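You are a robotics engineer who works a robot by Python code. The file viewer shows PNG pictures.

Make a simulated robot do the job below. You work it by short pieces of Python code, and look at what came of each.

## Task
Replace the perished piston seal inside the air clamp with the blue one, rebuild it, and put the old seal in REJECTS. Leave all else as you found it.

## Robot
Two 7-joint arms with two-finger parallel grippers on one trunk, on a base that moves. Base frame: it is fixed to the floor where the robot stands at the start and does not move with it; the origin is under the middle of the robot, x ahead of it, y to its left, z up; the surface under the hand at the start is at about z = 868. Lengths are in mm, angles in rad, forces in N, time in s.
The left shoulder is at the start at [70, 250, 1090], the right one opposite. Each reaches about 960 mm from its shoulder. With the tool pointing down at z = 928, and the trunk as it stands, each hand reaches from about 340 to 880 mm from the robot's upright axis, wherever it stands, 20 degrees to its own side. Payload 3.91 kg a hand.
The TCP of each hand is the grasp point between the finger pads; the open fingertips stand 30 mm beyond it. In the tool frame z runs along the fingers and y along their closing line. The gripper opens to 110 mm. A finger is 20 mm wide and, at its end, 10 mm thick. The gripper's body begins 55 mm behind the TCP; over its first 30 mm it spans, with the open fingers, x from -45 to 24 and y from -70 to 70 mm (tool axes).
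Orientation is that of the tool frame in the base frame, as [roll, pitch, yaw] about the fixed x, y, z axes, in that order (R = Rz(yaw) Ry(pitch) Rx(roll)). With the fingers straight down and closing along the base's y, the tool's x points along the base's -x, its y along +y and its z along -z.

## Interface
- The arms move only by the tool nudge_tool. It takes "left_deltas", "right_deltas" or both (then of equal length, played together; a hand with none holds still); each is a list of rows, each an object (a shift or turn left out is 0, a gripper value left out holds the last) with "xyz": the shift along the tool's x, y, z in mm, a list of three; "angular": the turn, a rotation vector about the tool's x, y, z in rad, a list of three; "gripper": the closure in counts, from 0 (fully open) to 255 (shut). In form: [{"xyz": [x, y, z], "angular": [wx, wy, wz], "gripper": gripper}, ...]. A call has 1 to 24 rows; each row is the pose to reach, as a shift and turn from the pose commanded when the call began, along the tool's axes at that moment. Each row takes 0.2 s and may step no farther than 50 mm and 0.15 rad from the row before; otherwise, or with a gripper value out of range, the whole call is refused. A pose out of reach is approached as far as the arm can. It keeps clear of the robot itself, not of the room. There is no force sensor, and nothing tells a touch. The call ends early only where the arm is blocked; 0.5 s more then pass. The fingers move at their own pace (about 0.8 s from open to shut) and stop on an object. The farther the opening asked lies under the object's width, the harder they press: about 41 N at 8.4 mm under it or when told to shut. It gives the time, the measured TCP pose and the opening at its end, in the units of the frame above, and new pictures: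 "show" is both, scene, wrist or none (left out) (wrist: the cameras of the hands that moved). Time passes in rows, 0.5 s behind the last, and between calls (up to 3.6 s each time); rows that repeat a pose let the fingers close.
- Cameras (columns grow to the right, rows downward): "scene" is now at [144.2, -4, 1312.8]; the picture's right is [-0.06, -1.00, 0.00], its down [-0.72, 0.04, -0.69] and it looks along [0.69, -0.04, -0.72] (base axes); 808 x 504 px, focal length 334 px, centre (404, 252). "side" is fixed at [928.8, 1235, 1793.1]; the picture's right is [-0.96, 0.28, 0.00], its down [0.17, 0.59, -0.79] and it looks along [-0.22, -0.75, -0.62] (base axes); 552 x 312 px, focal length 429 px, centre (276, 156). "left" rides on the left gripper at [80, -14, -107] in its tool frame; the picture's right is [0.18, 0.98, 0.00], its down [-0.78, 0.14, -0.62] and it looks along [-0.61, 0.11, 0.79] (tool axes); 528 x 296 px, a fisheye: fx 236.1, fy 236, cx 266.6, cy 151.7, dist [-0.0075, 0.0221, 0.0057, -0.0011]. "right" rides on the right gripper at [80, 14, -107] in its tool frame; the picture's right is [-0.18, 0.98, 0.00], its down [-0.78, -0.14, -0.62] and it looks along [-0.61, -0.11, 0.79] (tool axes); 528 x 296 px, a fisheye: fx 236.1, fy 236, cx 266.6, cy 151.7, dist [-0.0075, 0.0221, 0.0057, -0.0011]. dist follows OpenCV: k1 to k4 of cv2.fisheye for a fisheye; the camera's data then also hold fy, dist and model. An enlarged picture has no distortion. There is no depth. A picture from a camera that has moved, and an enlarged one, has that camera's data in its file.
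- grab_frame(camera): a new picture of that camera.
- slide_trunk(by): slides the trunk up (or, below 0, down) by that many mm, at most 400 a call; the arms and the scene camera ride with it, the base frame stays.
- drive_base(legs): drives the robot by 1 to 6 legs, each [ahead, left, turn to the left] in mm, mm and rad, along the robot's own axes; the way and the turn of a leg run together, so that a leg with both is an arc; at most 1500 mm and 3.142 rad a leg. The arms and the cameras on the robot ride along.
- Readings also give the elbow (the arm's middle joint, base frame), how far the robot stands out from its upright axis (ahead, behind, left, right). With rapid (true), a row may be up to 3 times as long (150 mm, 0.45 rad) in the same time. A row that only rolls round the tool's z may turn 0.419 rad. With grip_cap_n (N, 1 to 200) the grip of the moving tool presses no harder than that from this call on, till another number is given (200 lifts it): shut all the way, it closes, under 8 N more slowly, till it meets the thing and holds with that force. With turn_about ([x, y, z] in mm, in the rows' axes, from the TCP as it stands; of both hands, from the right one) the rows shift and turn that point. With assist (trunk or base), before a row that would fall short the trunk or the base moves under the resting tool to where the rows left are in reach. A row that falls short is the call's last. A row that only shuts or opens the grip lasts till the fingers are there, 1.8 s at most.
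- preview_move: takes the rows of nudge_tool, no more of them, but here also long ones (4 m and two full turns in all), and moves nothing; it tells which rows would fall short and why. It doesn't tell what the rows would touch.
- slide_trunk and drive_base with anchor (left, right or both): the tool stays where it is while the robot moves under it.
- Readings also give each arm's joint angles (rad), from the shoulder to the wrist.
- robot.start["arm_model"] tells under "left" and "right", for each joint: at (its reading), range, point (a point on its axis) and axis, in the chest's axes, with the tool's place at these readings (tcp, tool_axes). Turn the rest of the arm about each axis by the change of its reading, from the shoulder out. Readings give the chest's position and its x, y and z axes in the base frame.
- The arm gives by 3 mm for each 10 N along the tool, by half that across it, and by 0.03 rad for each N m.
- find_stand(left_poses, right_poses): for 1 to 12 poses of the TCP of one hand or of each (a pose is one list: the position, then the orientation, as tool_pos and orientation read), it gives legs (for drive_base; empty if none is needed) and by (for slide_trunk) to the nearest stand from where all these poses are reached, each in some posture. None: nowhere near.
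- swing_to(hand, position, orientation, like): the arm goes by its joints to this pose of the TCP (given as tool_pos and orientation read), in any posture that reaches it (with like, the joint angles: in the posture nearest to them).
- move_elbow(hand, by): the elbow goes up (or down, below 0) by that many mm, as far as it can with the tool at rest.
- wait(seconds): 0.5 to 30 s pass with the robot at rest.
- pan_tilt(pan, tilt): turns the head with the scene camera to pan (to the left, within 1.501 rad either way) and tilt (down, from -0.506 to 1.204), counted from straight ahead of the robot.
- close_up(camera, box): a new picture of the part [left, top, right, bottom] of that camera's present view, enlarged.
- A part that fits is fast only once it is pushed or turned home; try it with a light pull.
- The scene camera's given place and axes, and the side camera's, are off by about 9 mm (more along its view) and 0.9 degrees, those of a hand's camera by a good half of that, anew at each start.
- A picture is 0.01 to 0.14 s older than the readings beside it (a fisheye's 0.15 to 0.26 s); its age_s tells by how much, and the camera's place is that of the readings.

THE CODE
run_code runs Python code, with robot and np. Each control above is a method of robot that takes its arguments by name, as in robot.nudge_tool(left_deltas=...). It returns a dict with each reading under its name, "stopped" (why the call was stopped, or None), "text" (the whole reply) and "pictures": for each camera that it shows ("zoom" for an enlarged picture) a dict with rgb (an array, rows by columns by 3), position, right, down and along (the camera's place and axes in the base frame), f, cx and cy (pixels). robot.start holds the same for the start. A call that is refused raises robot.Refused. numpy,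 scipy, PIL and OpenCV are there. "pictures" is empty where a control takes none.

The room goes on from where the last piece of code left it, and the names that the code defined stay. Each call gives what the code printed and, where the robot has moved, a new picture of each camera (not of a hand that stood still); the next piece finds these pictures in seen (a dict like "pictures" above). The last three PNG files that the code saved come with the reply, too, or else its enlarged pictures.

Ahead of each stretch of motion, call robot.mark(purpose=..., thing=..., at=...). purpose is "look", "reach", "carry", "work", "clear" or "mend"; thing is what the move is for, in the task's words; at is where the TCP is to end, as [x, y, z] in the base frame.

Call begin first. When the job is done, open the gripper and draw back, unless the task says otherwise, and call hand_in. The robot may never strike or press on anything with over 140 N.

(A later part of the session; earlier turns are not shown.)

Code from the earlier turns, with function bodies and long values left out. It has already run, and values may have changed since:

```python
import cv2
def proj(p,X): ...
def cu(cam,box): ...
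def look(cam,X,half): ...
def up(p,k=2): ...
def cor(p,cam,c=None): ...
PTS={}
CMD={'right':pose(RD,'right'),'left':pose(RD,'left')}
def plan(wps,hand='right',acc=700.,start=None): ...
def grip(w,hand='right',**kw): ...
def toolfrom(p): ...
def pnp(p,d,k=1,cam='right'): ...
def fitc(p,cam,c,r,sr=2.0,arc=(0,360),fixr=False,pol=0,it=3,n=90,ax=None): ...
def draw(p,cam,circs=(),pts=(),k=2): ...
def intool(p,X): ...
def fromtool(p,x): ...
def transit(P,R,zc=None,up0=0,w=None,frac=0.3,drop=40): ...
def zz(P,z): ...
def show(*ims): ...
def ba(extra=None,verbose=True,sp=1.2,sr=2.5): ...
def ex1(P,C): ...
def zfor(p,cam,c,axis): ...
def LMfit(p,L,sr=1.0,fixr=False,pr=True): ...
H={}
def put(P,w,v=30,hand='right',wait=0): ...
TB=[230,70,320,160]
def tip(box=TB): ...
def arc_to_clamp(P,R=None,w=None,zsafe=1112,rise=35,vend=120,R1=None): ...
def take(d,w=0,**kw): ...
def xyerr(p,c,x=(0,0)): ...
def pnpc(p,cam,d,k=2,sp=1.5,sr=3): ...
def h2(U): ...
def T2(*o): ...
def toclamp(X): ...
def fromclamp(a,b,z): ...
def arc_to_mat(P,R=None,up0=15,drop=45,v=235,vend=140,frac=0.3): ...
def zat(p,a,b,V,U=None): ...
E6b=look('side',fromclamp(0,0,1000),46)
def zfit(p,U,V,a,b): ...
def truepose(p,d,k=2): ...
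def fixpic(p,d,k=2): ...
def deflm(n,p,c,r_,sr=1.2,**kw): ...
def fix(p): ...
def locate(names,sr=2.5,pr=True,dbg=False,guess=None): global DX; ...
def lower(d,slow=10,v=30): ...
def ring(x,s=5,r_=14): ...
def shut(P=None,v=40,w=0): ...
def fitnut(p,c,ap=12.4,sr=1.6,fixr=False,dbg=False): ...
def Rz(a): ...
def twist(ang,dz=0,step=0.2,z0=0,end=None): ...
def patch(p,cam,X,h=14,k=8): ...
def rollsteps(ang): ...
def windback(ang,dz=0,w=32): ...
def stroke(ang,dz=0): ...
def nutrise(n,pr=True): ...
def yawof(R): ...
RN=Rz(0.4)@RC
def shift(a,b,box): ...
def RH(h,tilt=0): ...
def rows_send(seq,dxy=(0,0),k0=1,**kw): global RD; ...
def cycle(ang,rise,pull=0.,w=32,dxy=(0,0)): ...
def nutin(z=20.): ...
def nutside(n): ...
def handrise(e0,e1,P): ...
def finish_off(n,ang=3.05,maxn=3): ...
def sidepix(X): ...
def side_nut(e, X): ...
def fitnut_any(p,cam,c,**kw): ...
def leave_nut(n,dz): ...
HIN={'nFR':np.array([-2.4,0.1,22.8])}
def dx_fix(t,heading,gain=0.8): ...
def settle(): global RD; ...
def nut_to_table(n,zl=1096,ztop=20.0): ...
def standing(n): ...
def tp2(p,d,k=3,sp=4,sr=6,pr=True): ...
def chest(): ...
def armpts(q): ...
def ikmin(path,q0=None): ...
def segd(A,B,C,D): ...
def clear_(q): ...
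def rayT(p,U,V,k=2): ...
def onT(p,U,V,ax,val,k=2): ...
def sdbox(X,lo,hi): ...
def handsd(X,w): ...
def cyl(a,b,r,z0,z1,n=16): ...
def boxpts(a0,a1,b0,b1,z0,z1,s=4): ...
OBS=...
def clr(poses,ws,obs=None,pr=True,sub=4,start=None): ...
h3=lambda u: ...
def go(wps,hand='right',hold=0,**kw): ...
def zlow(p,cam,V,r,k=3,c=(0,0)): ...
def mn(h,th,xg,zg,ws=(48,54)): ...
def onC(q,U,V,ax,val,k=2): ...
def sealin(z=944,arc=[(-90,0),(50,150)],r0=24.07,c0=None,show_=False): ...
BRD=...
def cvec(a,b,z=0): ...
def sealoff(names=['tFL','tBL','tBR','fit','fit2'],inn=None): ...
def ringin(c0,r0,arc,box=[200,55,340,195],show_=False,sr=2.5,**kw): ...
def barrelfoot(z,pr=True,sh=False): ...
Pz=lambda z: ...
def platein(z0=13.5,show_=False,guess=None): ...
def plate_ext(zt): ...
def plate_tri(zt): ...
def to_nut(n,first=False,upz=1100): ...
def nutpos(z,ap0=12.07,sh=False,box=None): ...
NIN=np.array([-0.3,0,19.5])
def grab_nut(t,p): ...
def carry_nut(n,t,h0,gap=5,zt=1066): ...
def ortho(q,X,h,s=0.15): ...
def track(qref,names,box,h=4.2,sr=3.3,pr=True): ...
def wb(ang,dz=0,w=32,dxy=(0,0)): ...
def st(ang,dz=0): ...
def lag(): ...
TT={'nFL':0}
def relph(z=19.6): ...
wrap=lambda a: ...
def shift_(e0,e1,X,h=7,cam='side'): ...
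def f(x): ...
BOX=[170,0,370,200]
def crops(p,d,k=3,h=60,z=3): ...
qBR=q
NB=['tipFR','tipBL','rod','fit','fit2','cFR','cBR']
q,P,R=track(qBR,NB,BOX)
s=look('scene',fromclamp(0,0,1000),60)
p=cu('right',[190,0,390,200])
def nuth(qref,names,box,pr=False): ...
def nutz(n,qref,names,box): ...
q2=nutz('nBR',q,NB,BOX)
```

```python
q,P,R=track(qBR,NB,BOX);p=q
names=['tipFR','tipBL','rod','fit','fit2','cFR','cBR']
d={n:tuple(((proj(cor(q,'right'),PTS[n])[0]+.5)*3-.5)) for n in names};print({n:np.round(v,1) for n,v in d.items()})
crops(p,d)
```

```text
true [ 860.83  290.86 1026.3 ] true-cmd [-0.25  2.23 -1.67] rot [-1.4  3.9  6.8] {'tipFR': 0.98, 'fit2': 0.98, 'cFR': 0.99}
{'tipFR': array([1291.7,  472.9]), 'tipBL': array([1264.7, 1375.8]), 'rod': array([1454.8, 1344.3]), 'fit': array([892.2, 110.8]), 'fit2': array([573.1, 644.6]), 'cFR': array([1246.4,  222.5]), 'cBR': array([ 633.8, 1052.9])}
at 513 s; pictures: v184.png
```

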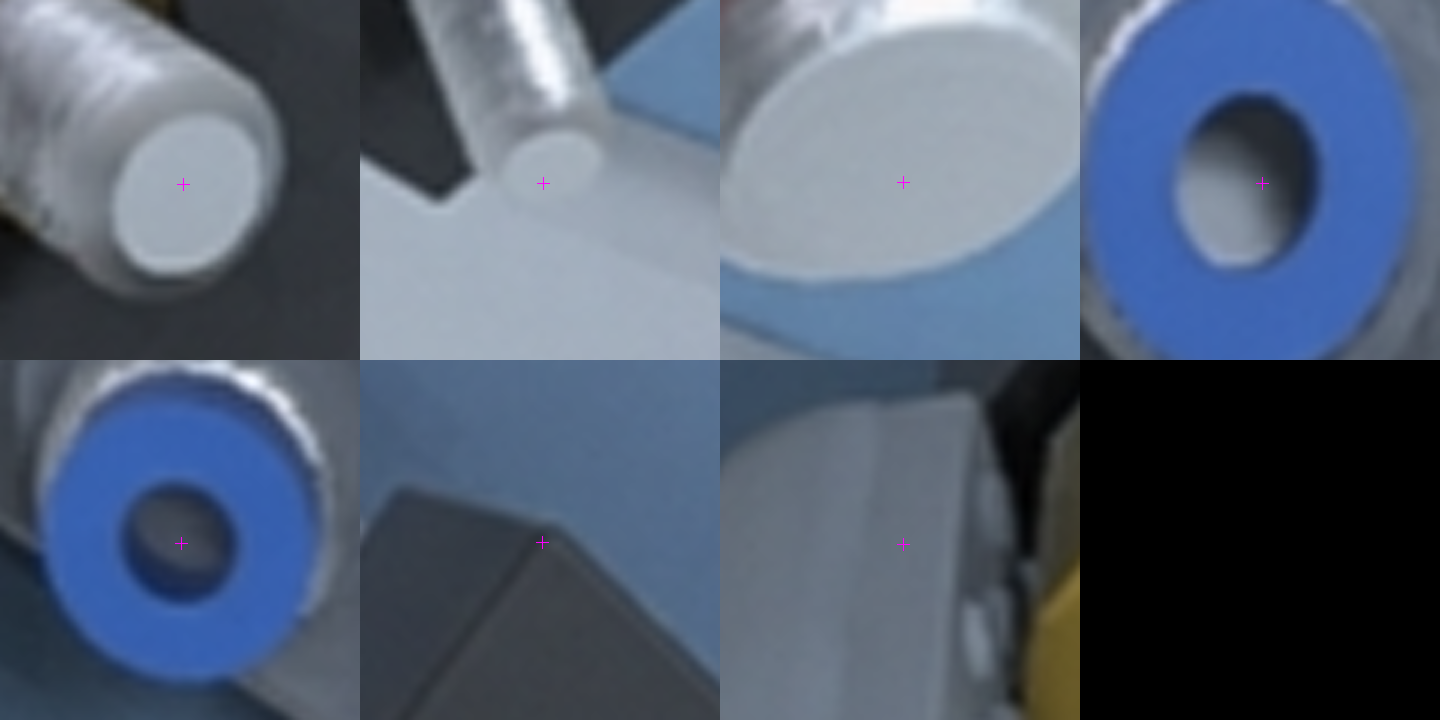

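```python
def adj(d,a,z=3): return {n:(d[n][0]+a[n][0]/z,d[n][1]+a[n][1]/z) for n in a}
d2=adj(d,{'tipFR':(4,11),'tipBL':(9,-15),'rod':(2,-31),'fit':(-14,-2),'fit2':(-1,0)})
q3=tp2(p,d2);q3=tp2(q3,d2)
P,R=toolfrom(q3)
pp=cu('right',TB);c,ap,ph,qq=fitnut(pp,fromtool(pp,[0,0,19.5]),sr=3.0);o=cor(pp,'right')['position'];dd=R@(intool(pp,c)-intool(pp,o));o2=P+R@intool(pp,o)
tip=PTS['tipBR'];s=((tip-o2)[:2]@dd[:2])/(dd[:2]@dd[:2]);print((o2+s*dd).round(2),(o2+dd*12.07/ap).round(2))
```

```text
true [ 860.46  290.07 1027.43] [  35.86  -35.77 1027.43] true-cmd [-0.61  1.45 -0.54] rot [5.4 2.3 4.1] rms 0.59
{'tipFR': [-0.6, -0.7], 'tipBL': [-0.6, -0.8], 'rod': [0.5, 0.8], 'fit': [0.6, 0.6], 'fit2': [0.1, -0.0]}
true [ 860.42  290.01 1027.48] [  35.84  -35.84 1027.48] true-cmd [-0.66  1.38 -0.49] rot [6.1 1.9 3.9] rms 0.59
{'tipFR': [-0.6, -0.6], 'tipBL': [-0.6, -0.9], 'rod': [0.6, 0.8], 'fit': [0.5, 0.6], 'fit2': [0.1, -0.1]}
[ 860.42  290.12 1008.29] [ 860.33  290.1  1008.42]
at 513 s; pictures: 1111_zoom.png
```

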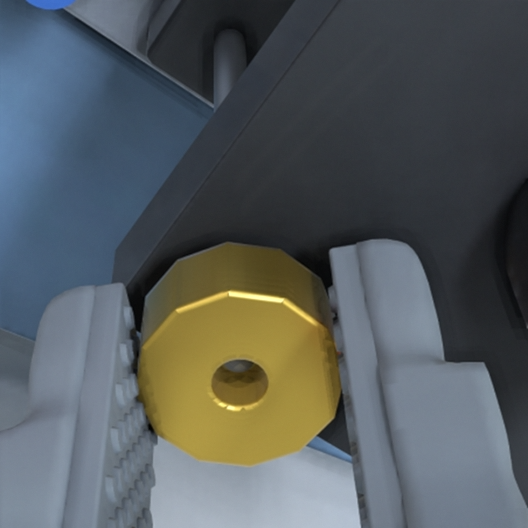

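```python
print(relph())
st(1.9,-0.3);TT['nBR']+=1.9;l1=lag();settle();print('lag',l1,lag(),relph(),TT)
print(nutrise('nFL')[:2])
s=look('scene',fromclamp(0,0,1000),60);e=look('side',fromclamp(0,0,1000),46);show(up(s,1),up(e,1))
```

```text
(np.float64(25.82209746581581), np.float64(19.536469946768058))
t 514.5 rows 7 m-c [-0.5 -0.1 -0.5] rot [1. 1. 4.] w 23.5 j7 -0.932 
lag 4.00029587637828 3.0002959889817014 (np.float64(9.382724447764495), np.float64(14.124362414113047)) {'nFL': 26.50999999999999, 'nBR': 26.3}
   rise 0.0 dx 0.125 ncc 0.97 thread says 4.35
(0.0, 0.9688282608985901)
at 515 s; pictures: scene, right, side, v185.png
```

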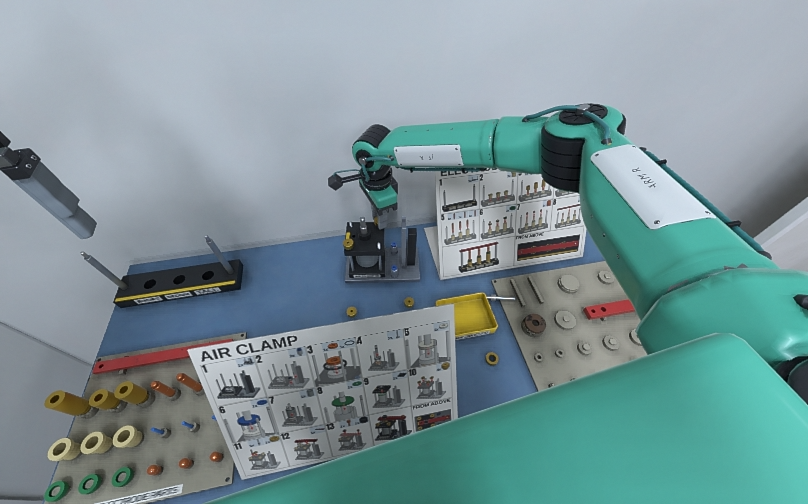

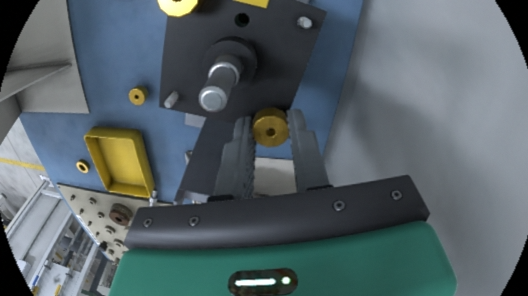

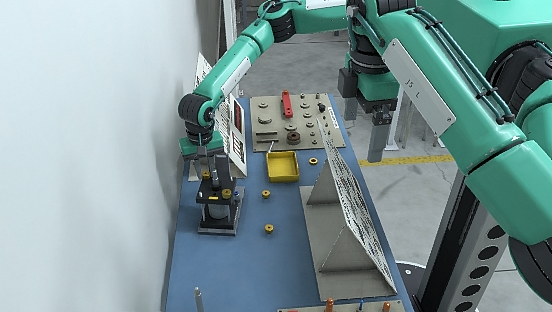

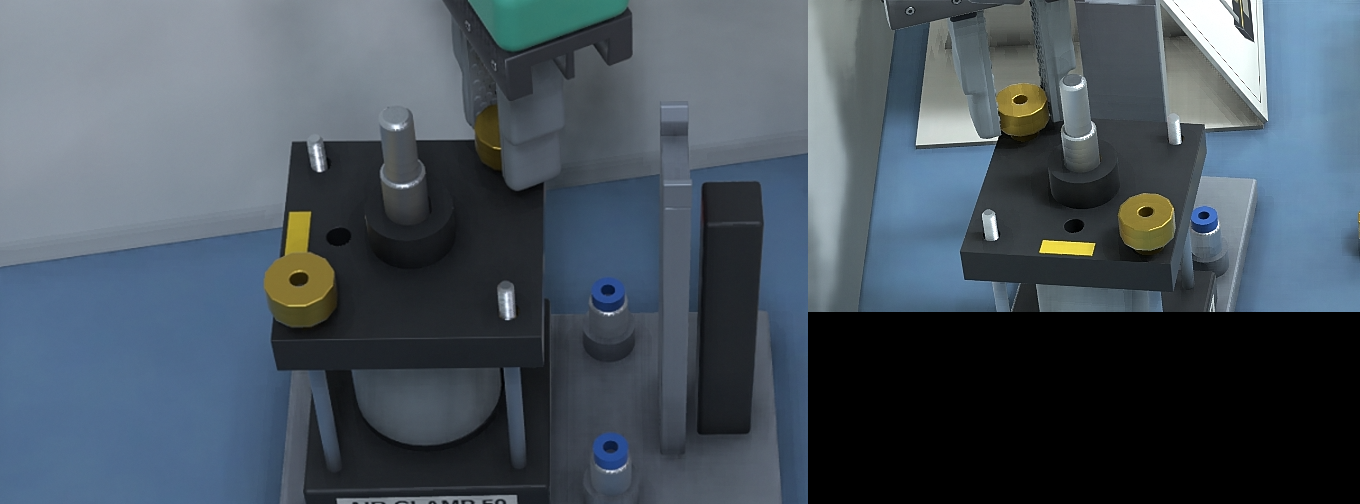

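```python
rs,mx,e=nutrise('nBR')
a=patch(E6b,'side',PTS['nBR'],h=24);b=patch(e,'side',PTS['nBR'],h=24)
show(a,b)
a=patch(E6b,'side',PTS['nFL'],h=24);b=patch(look('side',PTS['nFL'],46),'side',PTS['nFL'],h=24)
show(a,b)
show(up(E6b,1))
```

```text
rise 0.15 dx -0.125 ncc 0.97 thread says 4.33
at 515 s; pictures: v186.png, v187.png, v188.png
```

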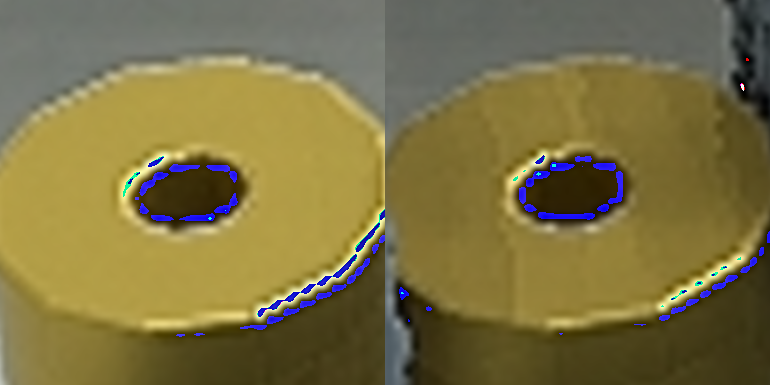

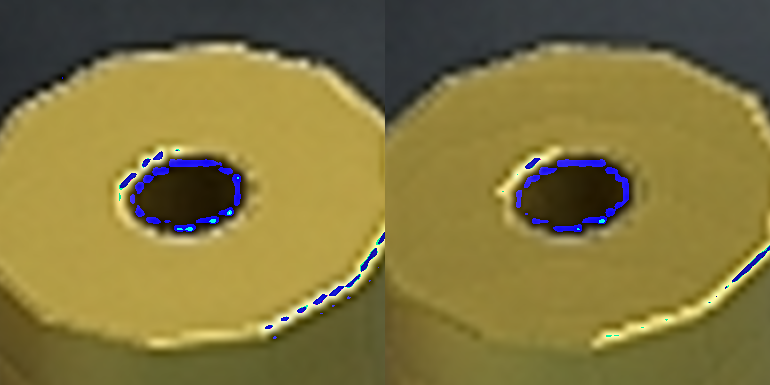

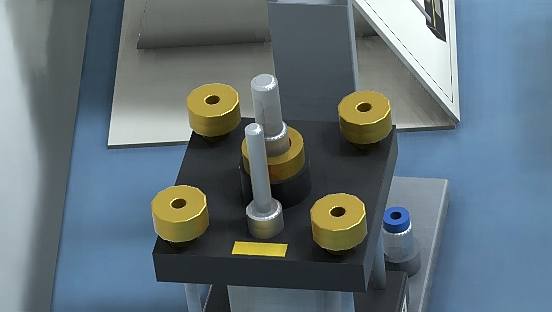

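```python
a0=relph();stroke(-0.4);l1=lag();settle();a1=relph();print(l1,lag(),a0,a1,'nut turned',round((a0[1]-a1[1])%30,1));print(nutrise('nBR')[:2],nutrise('nFL')[:2])
```

```text
t 515.7 rows 2 m-c [-1.4  2.2  0.6] rot [-1.  2. 16.] w 23.5 j7 -0.546 
15.998398630941674 13.998399720390276 (np.float64(9.440500451646294), np.float64(14.182138417994848)) (np.float64(24.116189861827614), np.float64(6.685918502836575)) nut turned 7.5
   rise 0.15 dx -0.125 ncc 0.97 thread says 4.33
   rise 0.0 dx 0.125 ncc 0.97 thread says 4.35
(0.15356265356265358, 0.9689659476280212) (0.0, 0.9715643525123596)
at 516 s; pictures: scene, right, side, 1130_zoom.png, 1132_zoom.png, 1134_zoom.png
```

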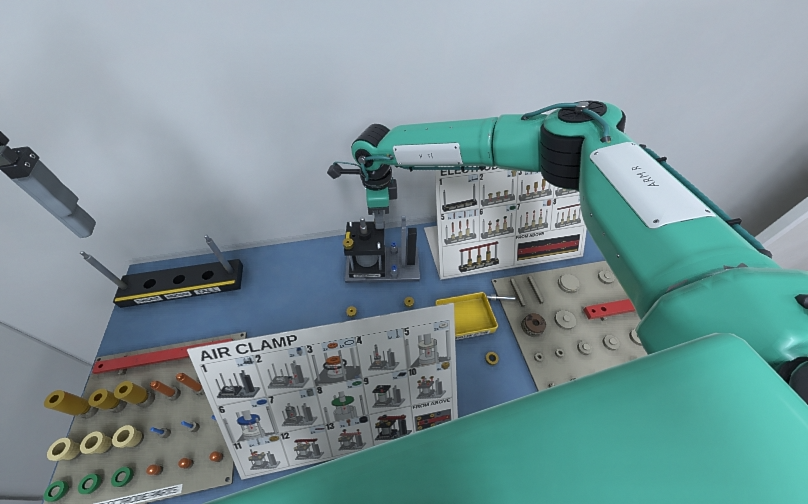

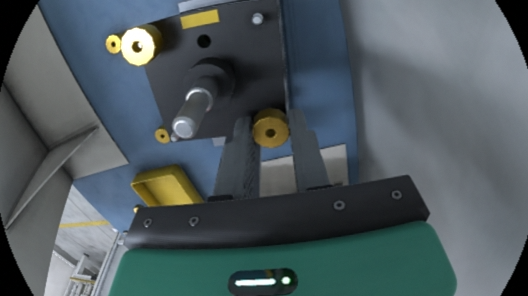

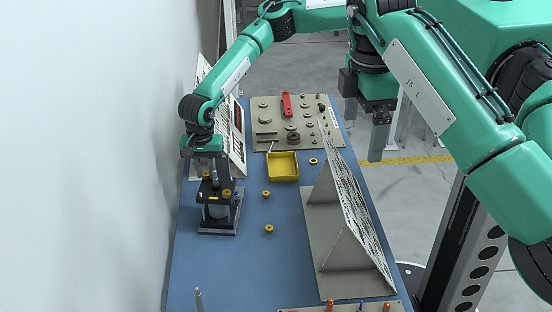

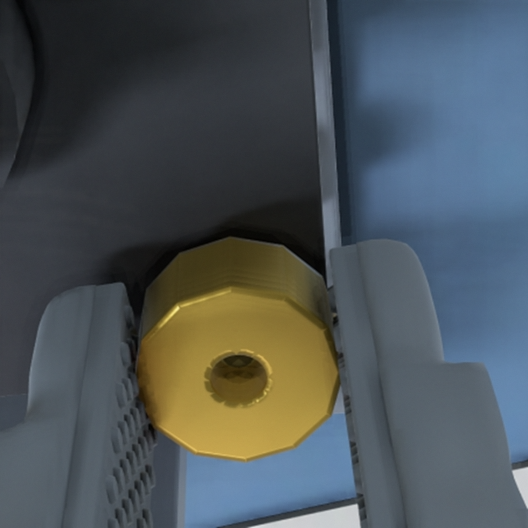

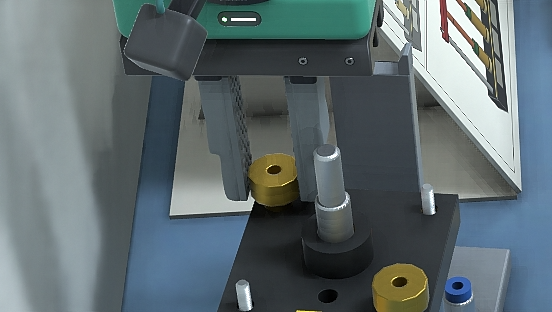

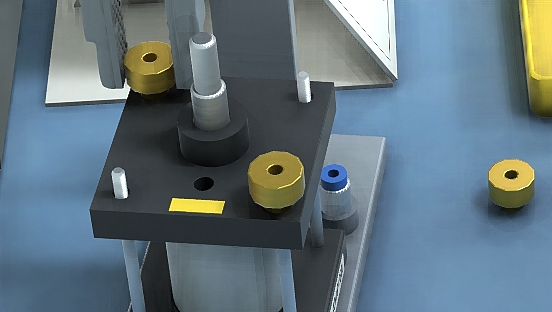

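```python
def subshift(p0,p1,X,h=5,H=9,cam='side'):
    a=patch(p0,cam,X,h=h).mean(2).astype(np.float32);b=patch(p1,cam,X,h=H).mean(2).astype(np.float32)
    m=cv2.matchTemplate(b,a,cv2.TM_CCOEFF_NORMED);_,mx,_,(i,j)=cv2.minMaxLoc(m);c=(m.shape[0]-1)/2
    def sp(l,c_,r): return 0.5*(l-r)/(l-2*c_+r)
    di=sp(*m[j,i-1:i+2]) if 0<i<m.shape[1]-1 else 0;dj=sp(*m[j-1:j+2,i]) if 0<j<m.shape[0]-1 else 0
    q=cor(p0,cam);sc=proj(q,X+[0,0,1])[0]-proj(q,X)[0]
    return round((i+di-c)/8,2),round((j+dj-c)/8/sc[1],2),round(mx,2)
e=look('side',fromclamp(0,0,1000),46)
print(E6b['f'],e['f'],E6b['rgb'].shape)
for n,h in (('nFL',9),('nBR',9),('rod',9),('fit',9),('cFL',6),('cBL',6),('cbFL',6),('cbBL',6),('cFR',6)):
    print(n,subshift(E6b,e,PTS[n],h=h,H=h+4))
print('yellow',subshift(E6b,e,fromclamp(0,42,989.1),h=12,H=16))
show(up(E6b,2));show(up(e,2))
```

```text
2571.6 2571.6 (312, 552, 3)
nFL (np.float32(0.04), np.float64(-0.03), 0.98)
nBR (np.float32(-0.09), np.float64(0.14), 0.96)
rod (np.float32(1.5), np.float64(-0.14), 0.6)
fit (np.float32(-0.05), np.float64(0.08), 0.99)
cFL (np.float32(-0.63), np.float64(0.5), 0.98)
cBL (np.float32(-0.34), np.float64(0.98), 0.95)
cbFL (np.float32(-0.79), np.float64(0.42), 0.93)
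cbBL (np.float32(-0.36), np.float64(1.1), 0.99)
cFR (np.float32(0.78), np.float64(0.17), 0.82)
yellow (np.float32(1.82), np.float64(0.63), 0.99)
at 516 s; pictures: v189.png, v190.png
```

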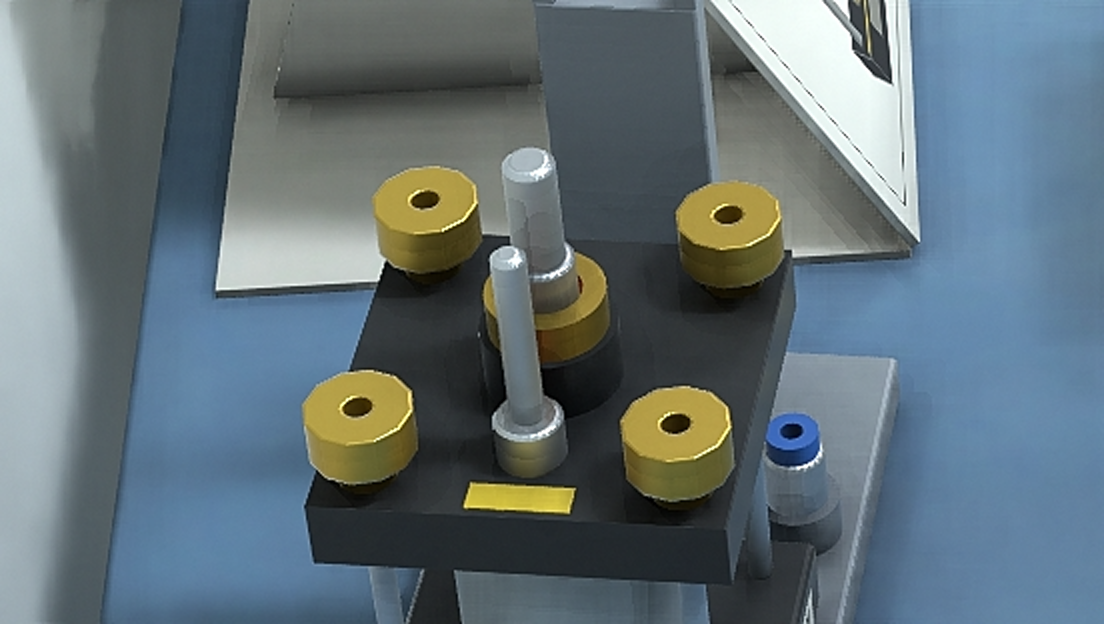

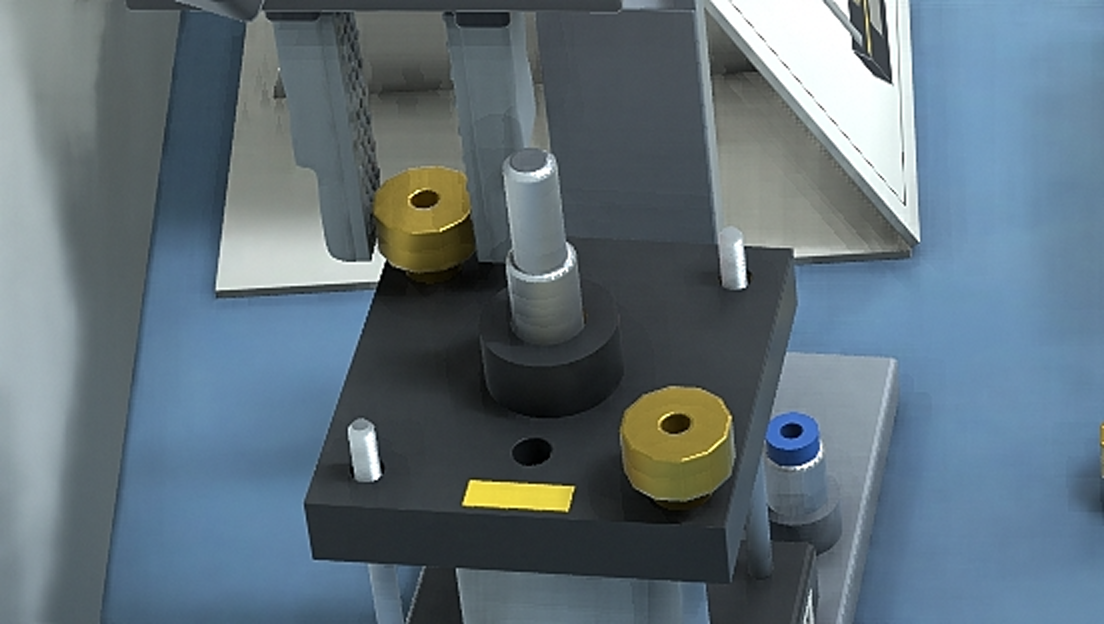

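```python
A=CMD['right'][0];print(yawof(CMD['right'][1]))
n='nFR';Hn=np.r_[PTS['s_nFR'][:2],898.0]+[0.0,0,0];print(Hn,H[n][0]+RN@np.array([HIN[n][0]+0.3,HIN[n][1],HIN[n][2]-20]))
Hn=H[n][0]+RN@np.array([HIN[n][0]+0.3,HIN[n][1],HIN[n][2]-20])+[-0.7,0.3,-0.8];E=Hn+[0,0,17]
WP=[dict(P=np.r_[A[:2],1056],b=10,v=200),dict(P=fromclamp(0,-51,1058),b=25),dict(P=np.r_[E[:2],1050],R=RN,b=45,w=36),dict(P=E,v=210)]
ps,gs=plan(WP);print(len(ps));o=clr(ps,36,{**OBS,**BRD},start=CMD['right'])
```

```text
1.2500000000000036
[685.71 280.63 898.  ] [685.41 280.67 898.57]
9
{'rod': (19.1, 'fing', 0), 'fork': (13.1, 'tip', 3), 'tFL': (74.1, 'tip', 1), 'tBL': (61.3, 'tip', 0), 'tFR': (25.1, 'tip', 2), 'tBR': (14.1, 'tip', 0), 'plate': (12.0, 'tip', 0), 'elb': (97.8, 'wrist', 8), 'airb': (79.6, 'body', 5), 'wall': (54.8, 'body', 0), 'airs': (52.5, 'body', 8)}
at 516 s; pictures: none, as the robot has not moved
```

```python
TT['nBR']=25.4
robot.mark(purpose='clear',thing='nut',at=[float(x) for x in np.r_[A[:2],1056]])
grip(36)
robot.mark(purpose='reach',thing='nut',at=[float(x) for x in Hn])
go(WP);settle()
t0,t,ph,p=nutpos(NIN[2]+17,sh=True)
```

```text
t 517.0 rows 1 meas [ 862.1  290.3 1028.9] m-c [1.  1.7 1.2] rot mrad [-1.  5.  2.] w 35.8 q [ 1.42  0.36 -1.83  1.18 -1.59  1.24 -0.53] 
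t 519.1 rows 9 meas [685.4 279.6 916.7] m-c [ 0.7 -1.4  1.9] rot mrad [-3. -1.  2.] w 35.8 q [ 1.28  0.58 -1.98  1.67 -1.91  1.05 -0.48] 
   nut in tool [ 1.47 -0.56 36.5 ] by size [ 0.33 -0.73 38.5 ] ap 11.91 phase 1.0 rel tool 28.8 q 1.0
at 520 s; pictures: scene, right, side, v191.png
```

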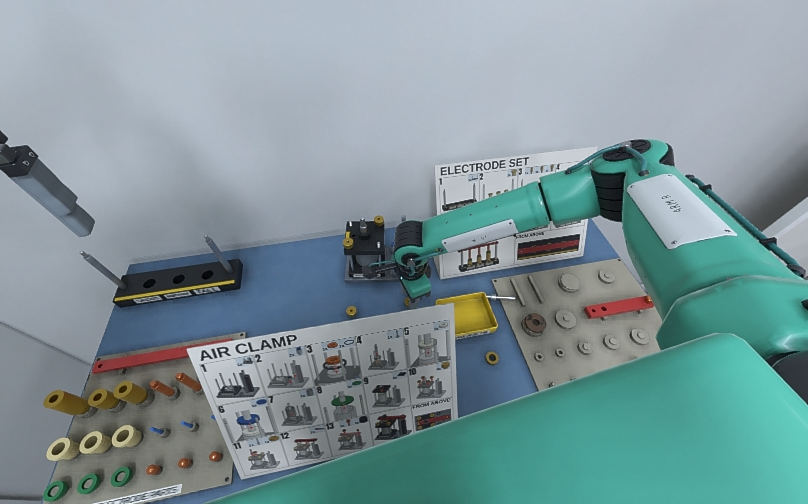

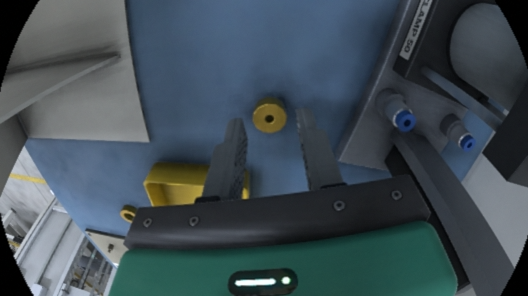

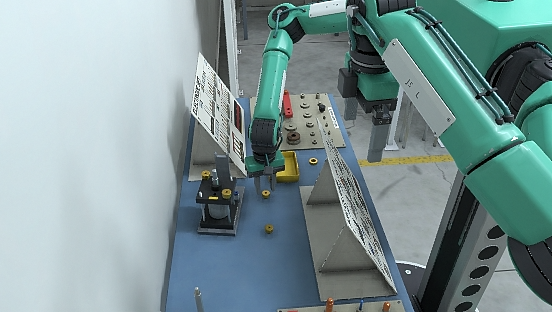

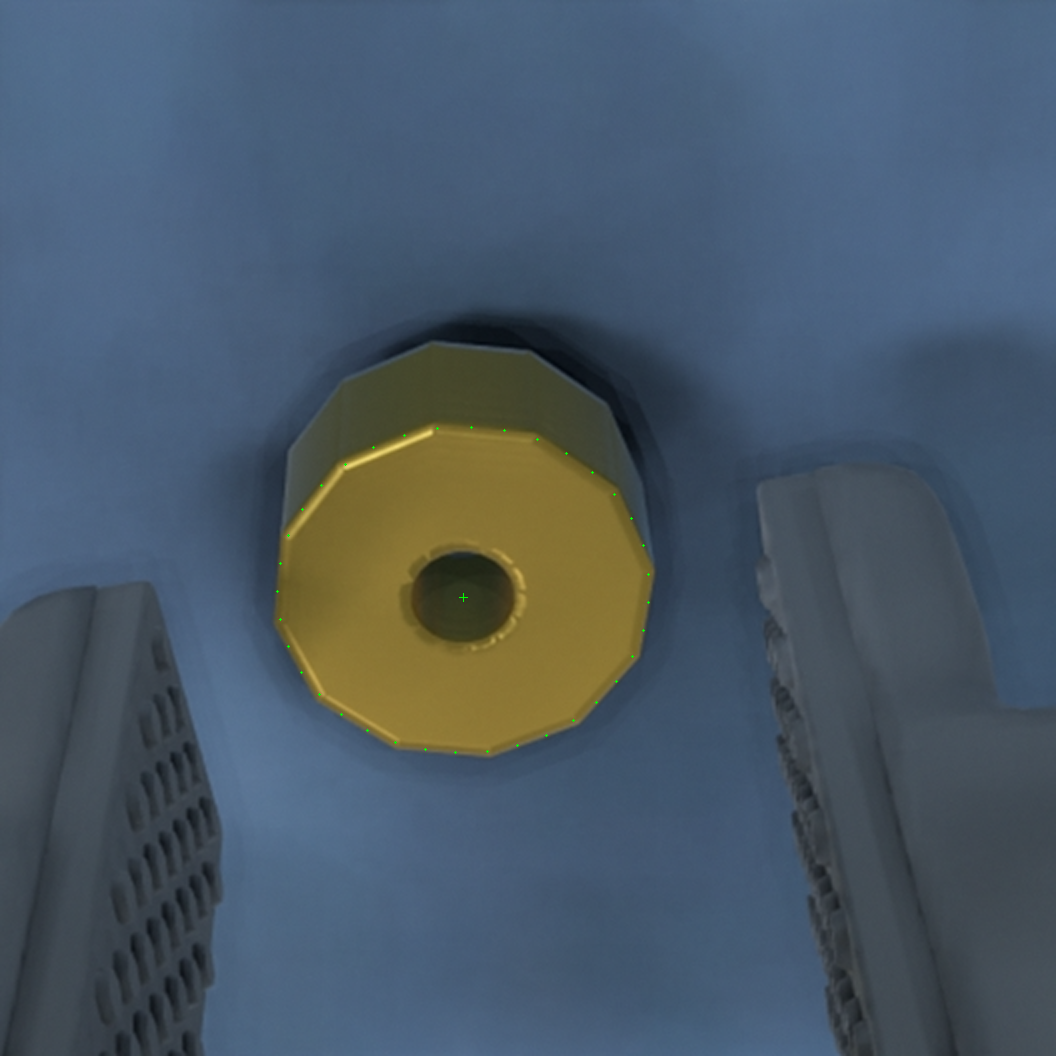

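```python
def grab_nut2(t,ph,p):
    P,R=toolfrom(p);rel=(ph-yawof(R))%(np.pi/6);dy=rel-np.radians(15)
    Rn=Rz(dy)@R;d=R@t-Rn@NIN
    go([dict(P=CMD['right'][0]+d,R=Rz(dy)@CMD['right'][1],v=80)]);settle()
    t0,t,ph,p=nutpos(NIN[2]);P,R=toolfrom(p);d=R@(t-NIN);print('   rest',d.round(2))
    if abs(t[0]-NIN[0])>0.5 or abs(t[1])>0.9 or abs(d[2])>1.4: r=take(d*0.9)
    else: r=grip(0)
    settle();t0,t,ph,p=nutpos(NIN[2]);return t,p
t,p=grab_nut2(t,ph,p)
for h0 in (3.55,3.62,3.7):
    WP=carry_nut('nFR',t,h0,gap=5,zt=1060);ps,gs=plan(WP);print(h0,len(ps),np.round(ikmin(ps)[-1],2))
clr(ps,24,{**OBS,**BRD},start=CMD['right'])
for P,R in ps: print(toclamp(P+R@t).round(0),end=' ')
Pf=PTS['tipFR']+[0,0,25.5]
print();clr([(Pf,RH(h)) for h in np.arange(3.6,-2.1,-0.1)],32,{**OBS,**BRD})
```

```text
t 521.3 rows 6 meas [683.7 281.1 895.4] m-c [-0.2 -0.5 -0.4] rot mrad [ 3. -1.  5.] w 35.8 q [ 1.27  0.55 -2.03  1.63 -1.92  0.99 -0.72] 
   nut in tool [-2.57  0.63 19.5 ] by size [-0.95  0.84 17.11] ap 12.3 phase 1.0 rel tool 14.9 q 1.0
   rest [ 0.99 -0.39  2.39]
t 522.4 rows 2 meas [685.  281.1 898. ] m-c [ 0.2 -0.1  0.1] rot mrad [-1. -1.  4.] w 23.2 q [ 1.28  0.55 -2.02  1.63 -1.91  1.   -0.72] 
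   nut in tool [-0.69 -0.11 19.5 ] by size [-0.28 -0.05 18.88] ap 12.13 phase 0.9 rel tool 15.0 q 0.84
3.55 15 [ 1.52  0.43 -1.94  1.47 -1.58  1.18 -2.61]
3.62 15 [ 1.52  0.42 -1.94  1.47 -1.58  1.18 -2.68]
3.7 16 [ 1.52  0.42 -1.94  1.47 -1.58  1.17 -2.76]
{'rod': (33.1, 'tip', 15), 'fork': (29.4, 'fing', 11), 'tFL': (51.2, 'tip', 15), 'tBL': (89.3, 'tip', 15), 'tFR': (16.5, 'tip', 15), 'tBR': (47.5, 'tip', 15), 'plate': (28.0, 'tip', 15), 'elb': (95.5, 'wrist', 0), 'airb': (53.0, 'cam', 4), 'wall': (129.6, 'body', 15), 'airs': (52.9, 'body', 0)}
[-125. -107.  890.] [-125. -107.  911.] [-125. -107.  940.] [-125. -107.  969.] [-124. -107.  997.] [-119. -102. 1015.] [-109.  -94. 1025.] [ -98.  -86. 1034.] [ -88.  -78. 1040.] [ -78.  -70. 1041.] [ -69.  -63. 1041.] [ -59.  -55. 1041.] [ -50.  -48. 1041.] [ -40.  -40. 1041.] [ -36.  -37. 1035.] [ -36.  -37. 1028.] 
{'rod': (8.9, 'fing', 13), 'fork': (24.2, 'fing', 2), 'tFL': (40.1, 'fing', 5), 'tBL': (67.7, 'fing', 13), 'tFR': (13.0, 'tip', 0), 'tBR': (40.1, 'fing', 21), 'plate': (9.6, 'tip', 56), 'elb': (70.8, 'cam', 48), 'airb': (127.8, 'cam', 6), 'wall': (72.9, 'cam', 37), 'airs': (133.5, 'cam', 4)}
at 523 s; pictures: scene, right, side, 1147_zoom.png, 1150_zoom.png
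```

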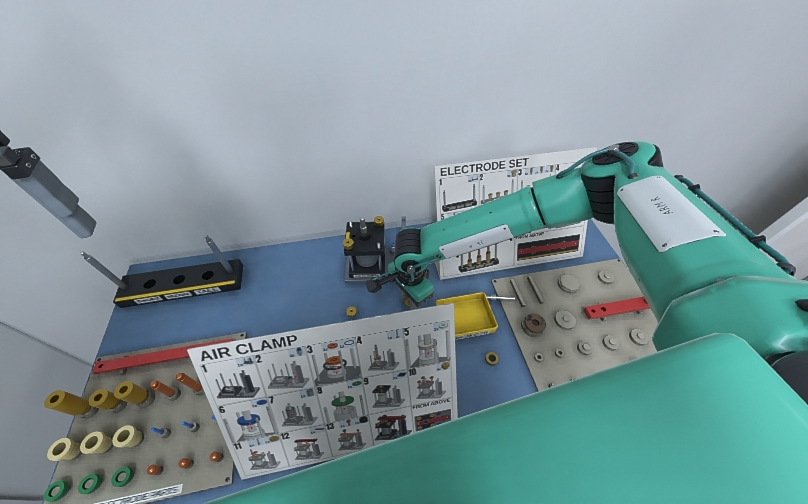

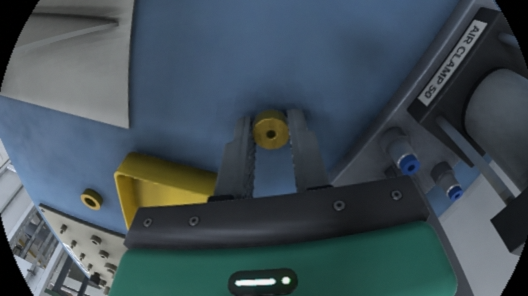

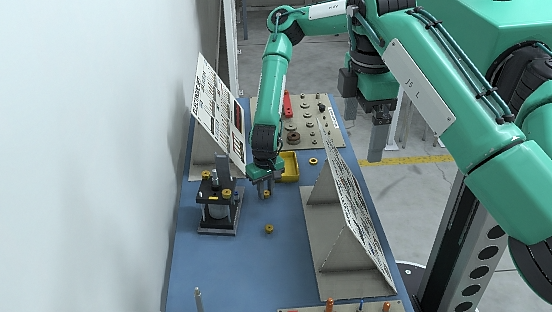

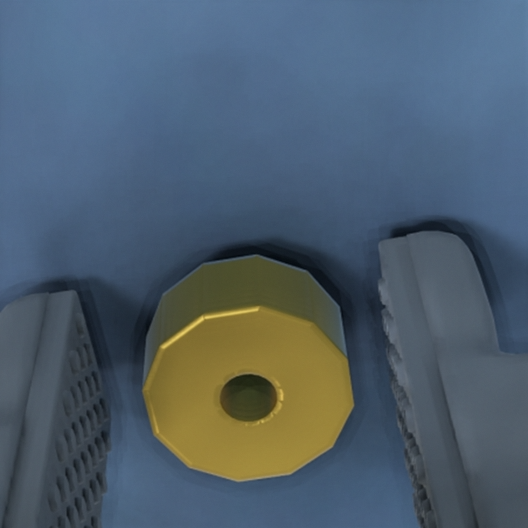

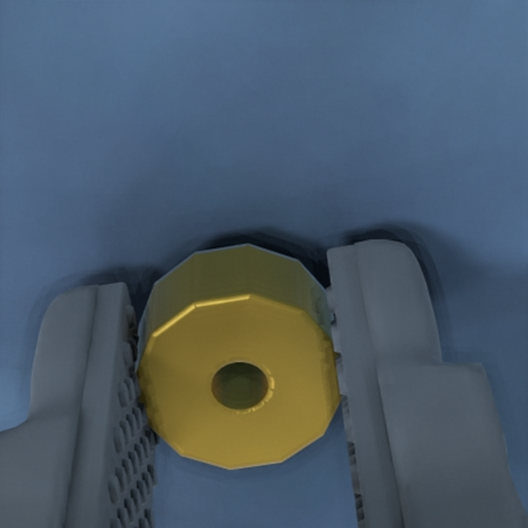

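```python
tt=np.array([-0.45,-0.07,19.15])
WP=carry_nut('nFR',tt,3.76,gap=5,zt=1060);WP[-1]['P']=WP[-1]['P']+[0.5,-0.7,0.3]
robot.mark(purpose='carry',thing='nut',at=[float(x) for x in WP[-1]['P']-[0,0,21]])
go(WP);settle()
t0,t,ph,p=nutpos(NIN[2])
BOX=[190,0,410,220]
p=cu('right',BOX)
names=['tipFL','tipBL','rod','fit','fit2','nFL','nBR','bFR','rFR']
d={n:tuple(((proj(cor(p,'right'),PTS[n])[0]+.5)*3-.5)) for n in names};print({n:np.round(v).tolist() for n,v in d.items()})
show(draw(p,'right',[],[PTS[n] for n in names],k=3))
```

```text
t 526.5 rows 16 meas [ 793.9  314.6 1047.7] m-c [0.8 0.4 0.1] rot mrad [ 6.  2. -1.] w 23.2 q [ 1.53  0.44 -1.95  1.49 -1.57  1.17 -2.81] 
   nut in tool [-0.62 -0.09 19.5 ] by size [ 0.15  0.02 18.34] ap 12.18 phase 20.5 rel tool 15.1 q 0.73
{'tipFL': [850.0, 1221.0], 'tipBL': [524.0, 1426.0], 'rod': [537.0, 1473.0], 'fit': [411.0, 541.0], 'fit2': [151.0, 820.0], 'nFL': [860.0, 1248.0], 'nBR': [203.0, 1239.0], 'bFR': [195.0, 114.0], 'rFR': [533.0, 666.0]}
at 527 s; pictures: scene, right, side, v192.png
```

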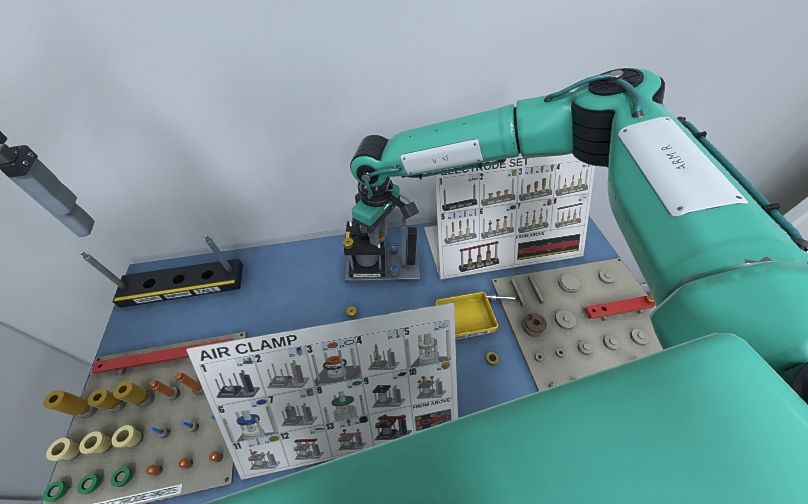

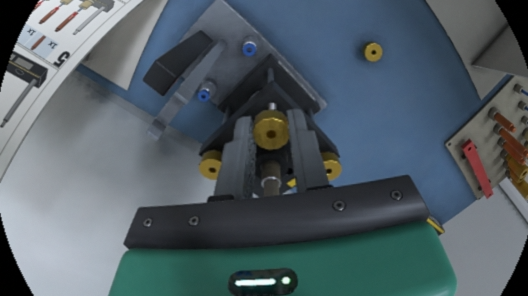

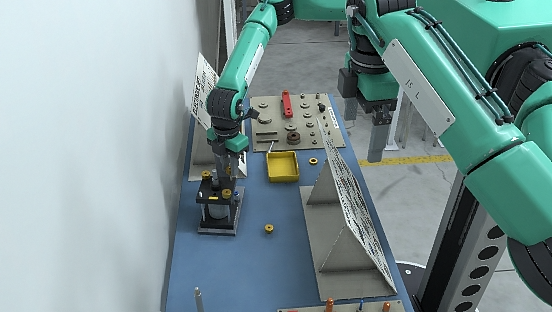

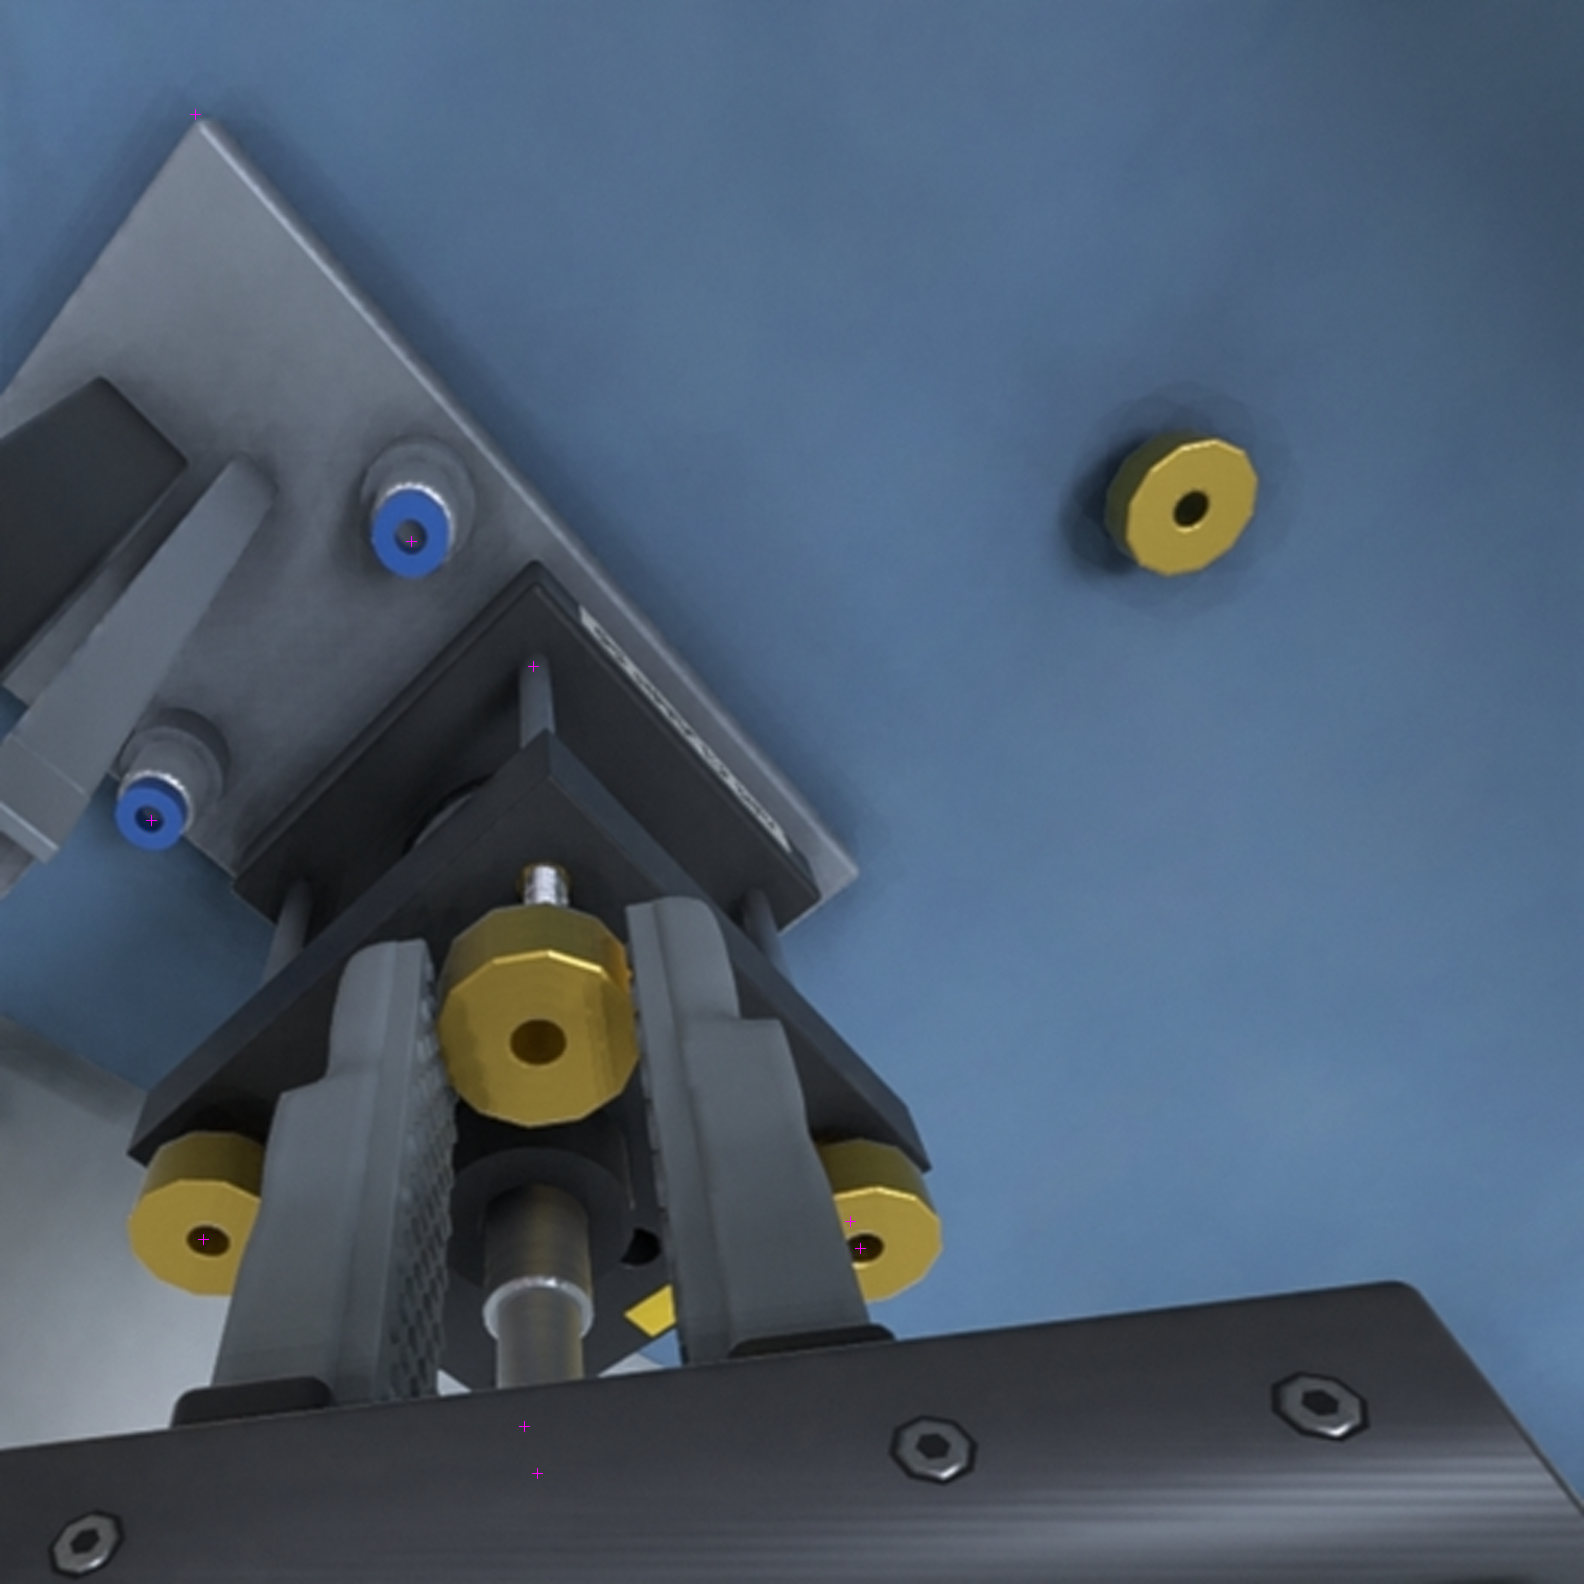

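```python
PTS['nFL2']=np.r_[PTS['tipFL'][:2],1009.45];PTS['nBR2']=np.r_[PTS['tipBR'][:2],1009.55];PTS['nFR2']=np.r_[PTS['tipFR'][:2],1009.5];PTS['nBL2']=np.r_[PTS['tipBL'][:2],1009.5]
d={'nBR2':(208,1240),'nFL2':(864,1247.5),'fit':(410.5,535),'fit2':(150,817),'bFL2':(858,874),'cFR':(549,780),'cBR':(128,1154),'cFL':(931,1168)}
crops(p,d)
q=tp2(p,{k:d[k] for k in ['nBR2','nFL2','fit','fit2']});P,R=toolfrom(q);print((P+R@(tt+[0,0,20.3])-PTS['tipFR']).round(2))
q2=tp2(p,d);P,R=toolfrom(q2);print((P+R@(tt+[0,0,20.3])-PTS['tipFR']).round(2))
z=cu('right',[240,75,305,140])
dl=lambda q,p,z: None
def samefix(q,p,z):
    """give picture z the same pose fix as q has relative to p"""
    Aq=np.array([q['right'],q['down'],q['along']]).T;Ap=np.array([p['right'],p['down'],p['along']]).T;M=Aq@Ap.T
    o=dict(z)
    for k in('right','down','along'): o[k]=M@np.array(z[k])
    o['position']=np.array(q['position'])+M@(np.array(z['position'])-np.array(p['position']));return o
zz=samefix(q,p,z)
show(draw(zz,'right',[(np.r_[PTS['tipFR'][:2],z_],3.0) for z_ in (989.1,993)]+[(np.r_[PTS['tipFR'][:2],989.1],4.0)],[PTS['cFR']],k=2))
```

```text
true [ 794.03  313.83 1047.82] [ -34.67  -37.43 1047.82] true-cmd [ 0.93 -0.4   0.27] rot [ 8.9 -2.2 -1.7] rms 0.29
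{'nBR2': [-0.5, 0.2], 'nFL2': [0.2, -0.4], 'fit': [0.3, 0.3], 'fit2': [0.1, -0.1]}
[ 1.22 -1.26  5.28]
true [ 793.6   313.45 1048.47] [ -34.94  -37.94 1048.47] true-cmd [ 0.5  -0.79  0.92] rot [ 7.8 -1.5  3.2] rms 0.78
{'nBR2': [-0.3, -0.2], 'nFL2': [-0.6, 0.2], 'fit': [1.2, 1.2], 'fit2': [0.7, -0.1], 'bFL2': [-0.8, -1.6], 'cFR': [-0.1, -1.0], 'cBR': [-0.6, 1.0], 'cFL': [0.6, 0.3]}
[ 0.76 -1.68  5.92]
at 527 s; pictures: v193.png, v194.png
```

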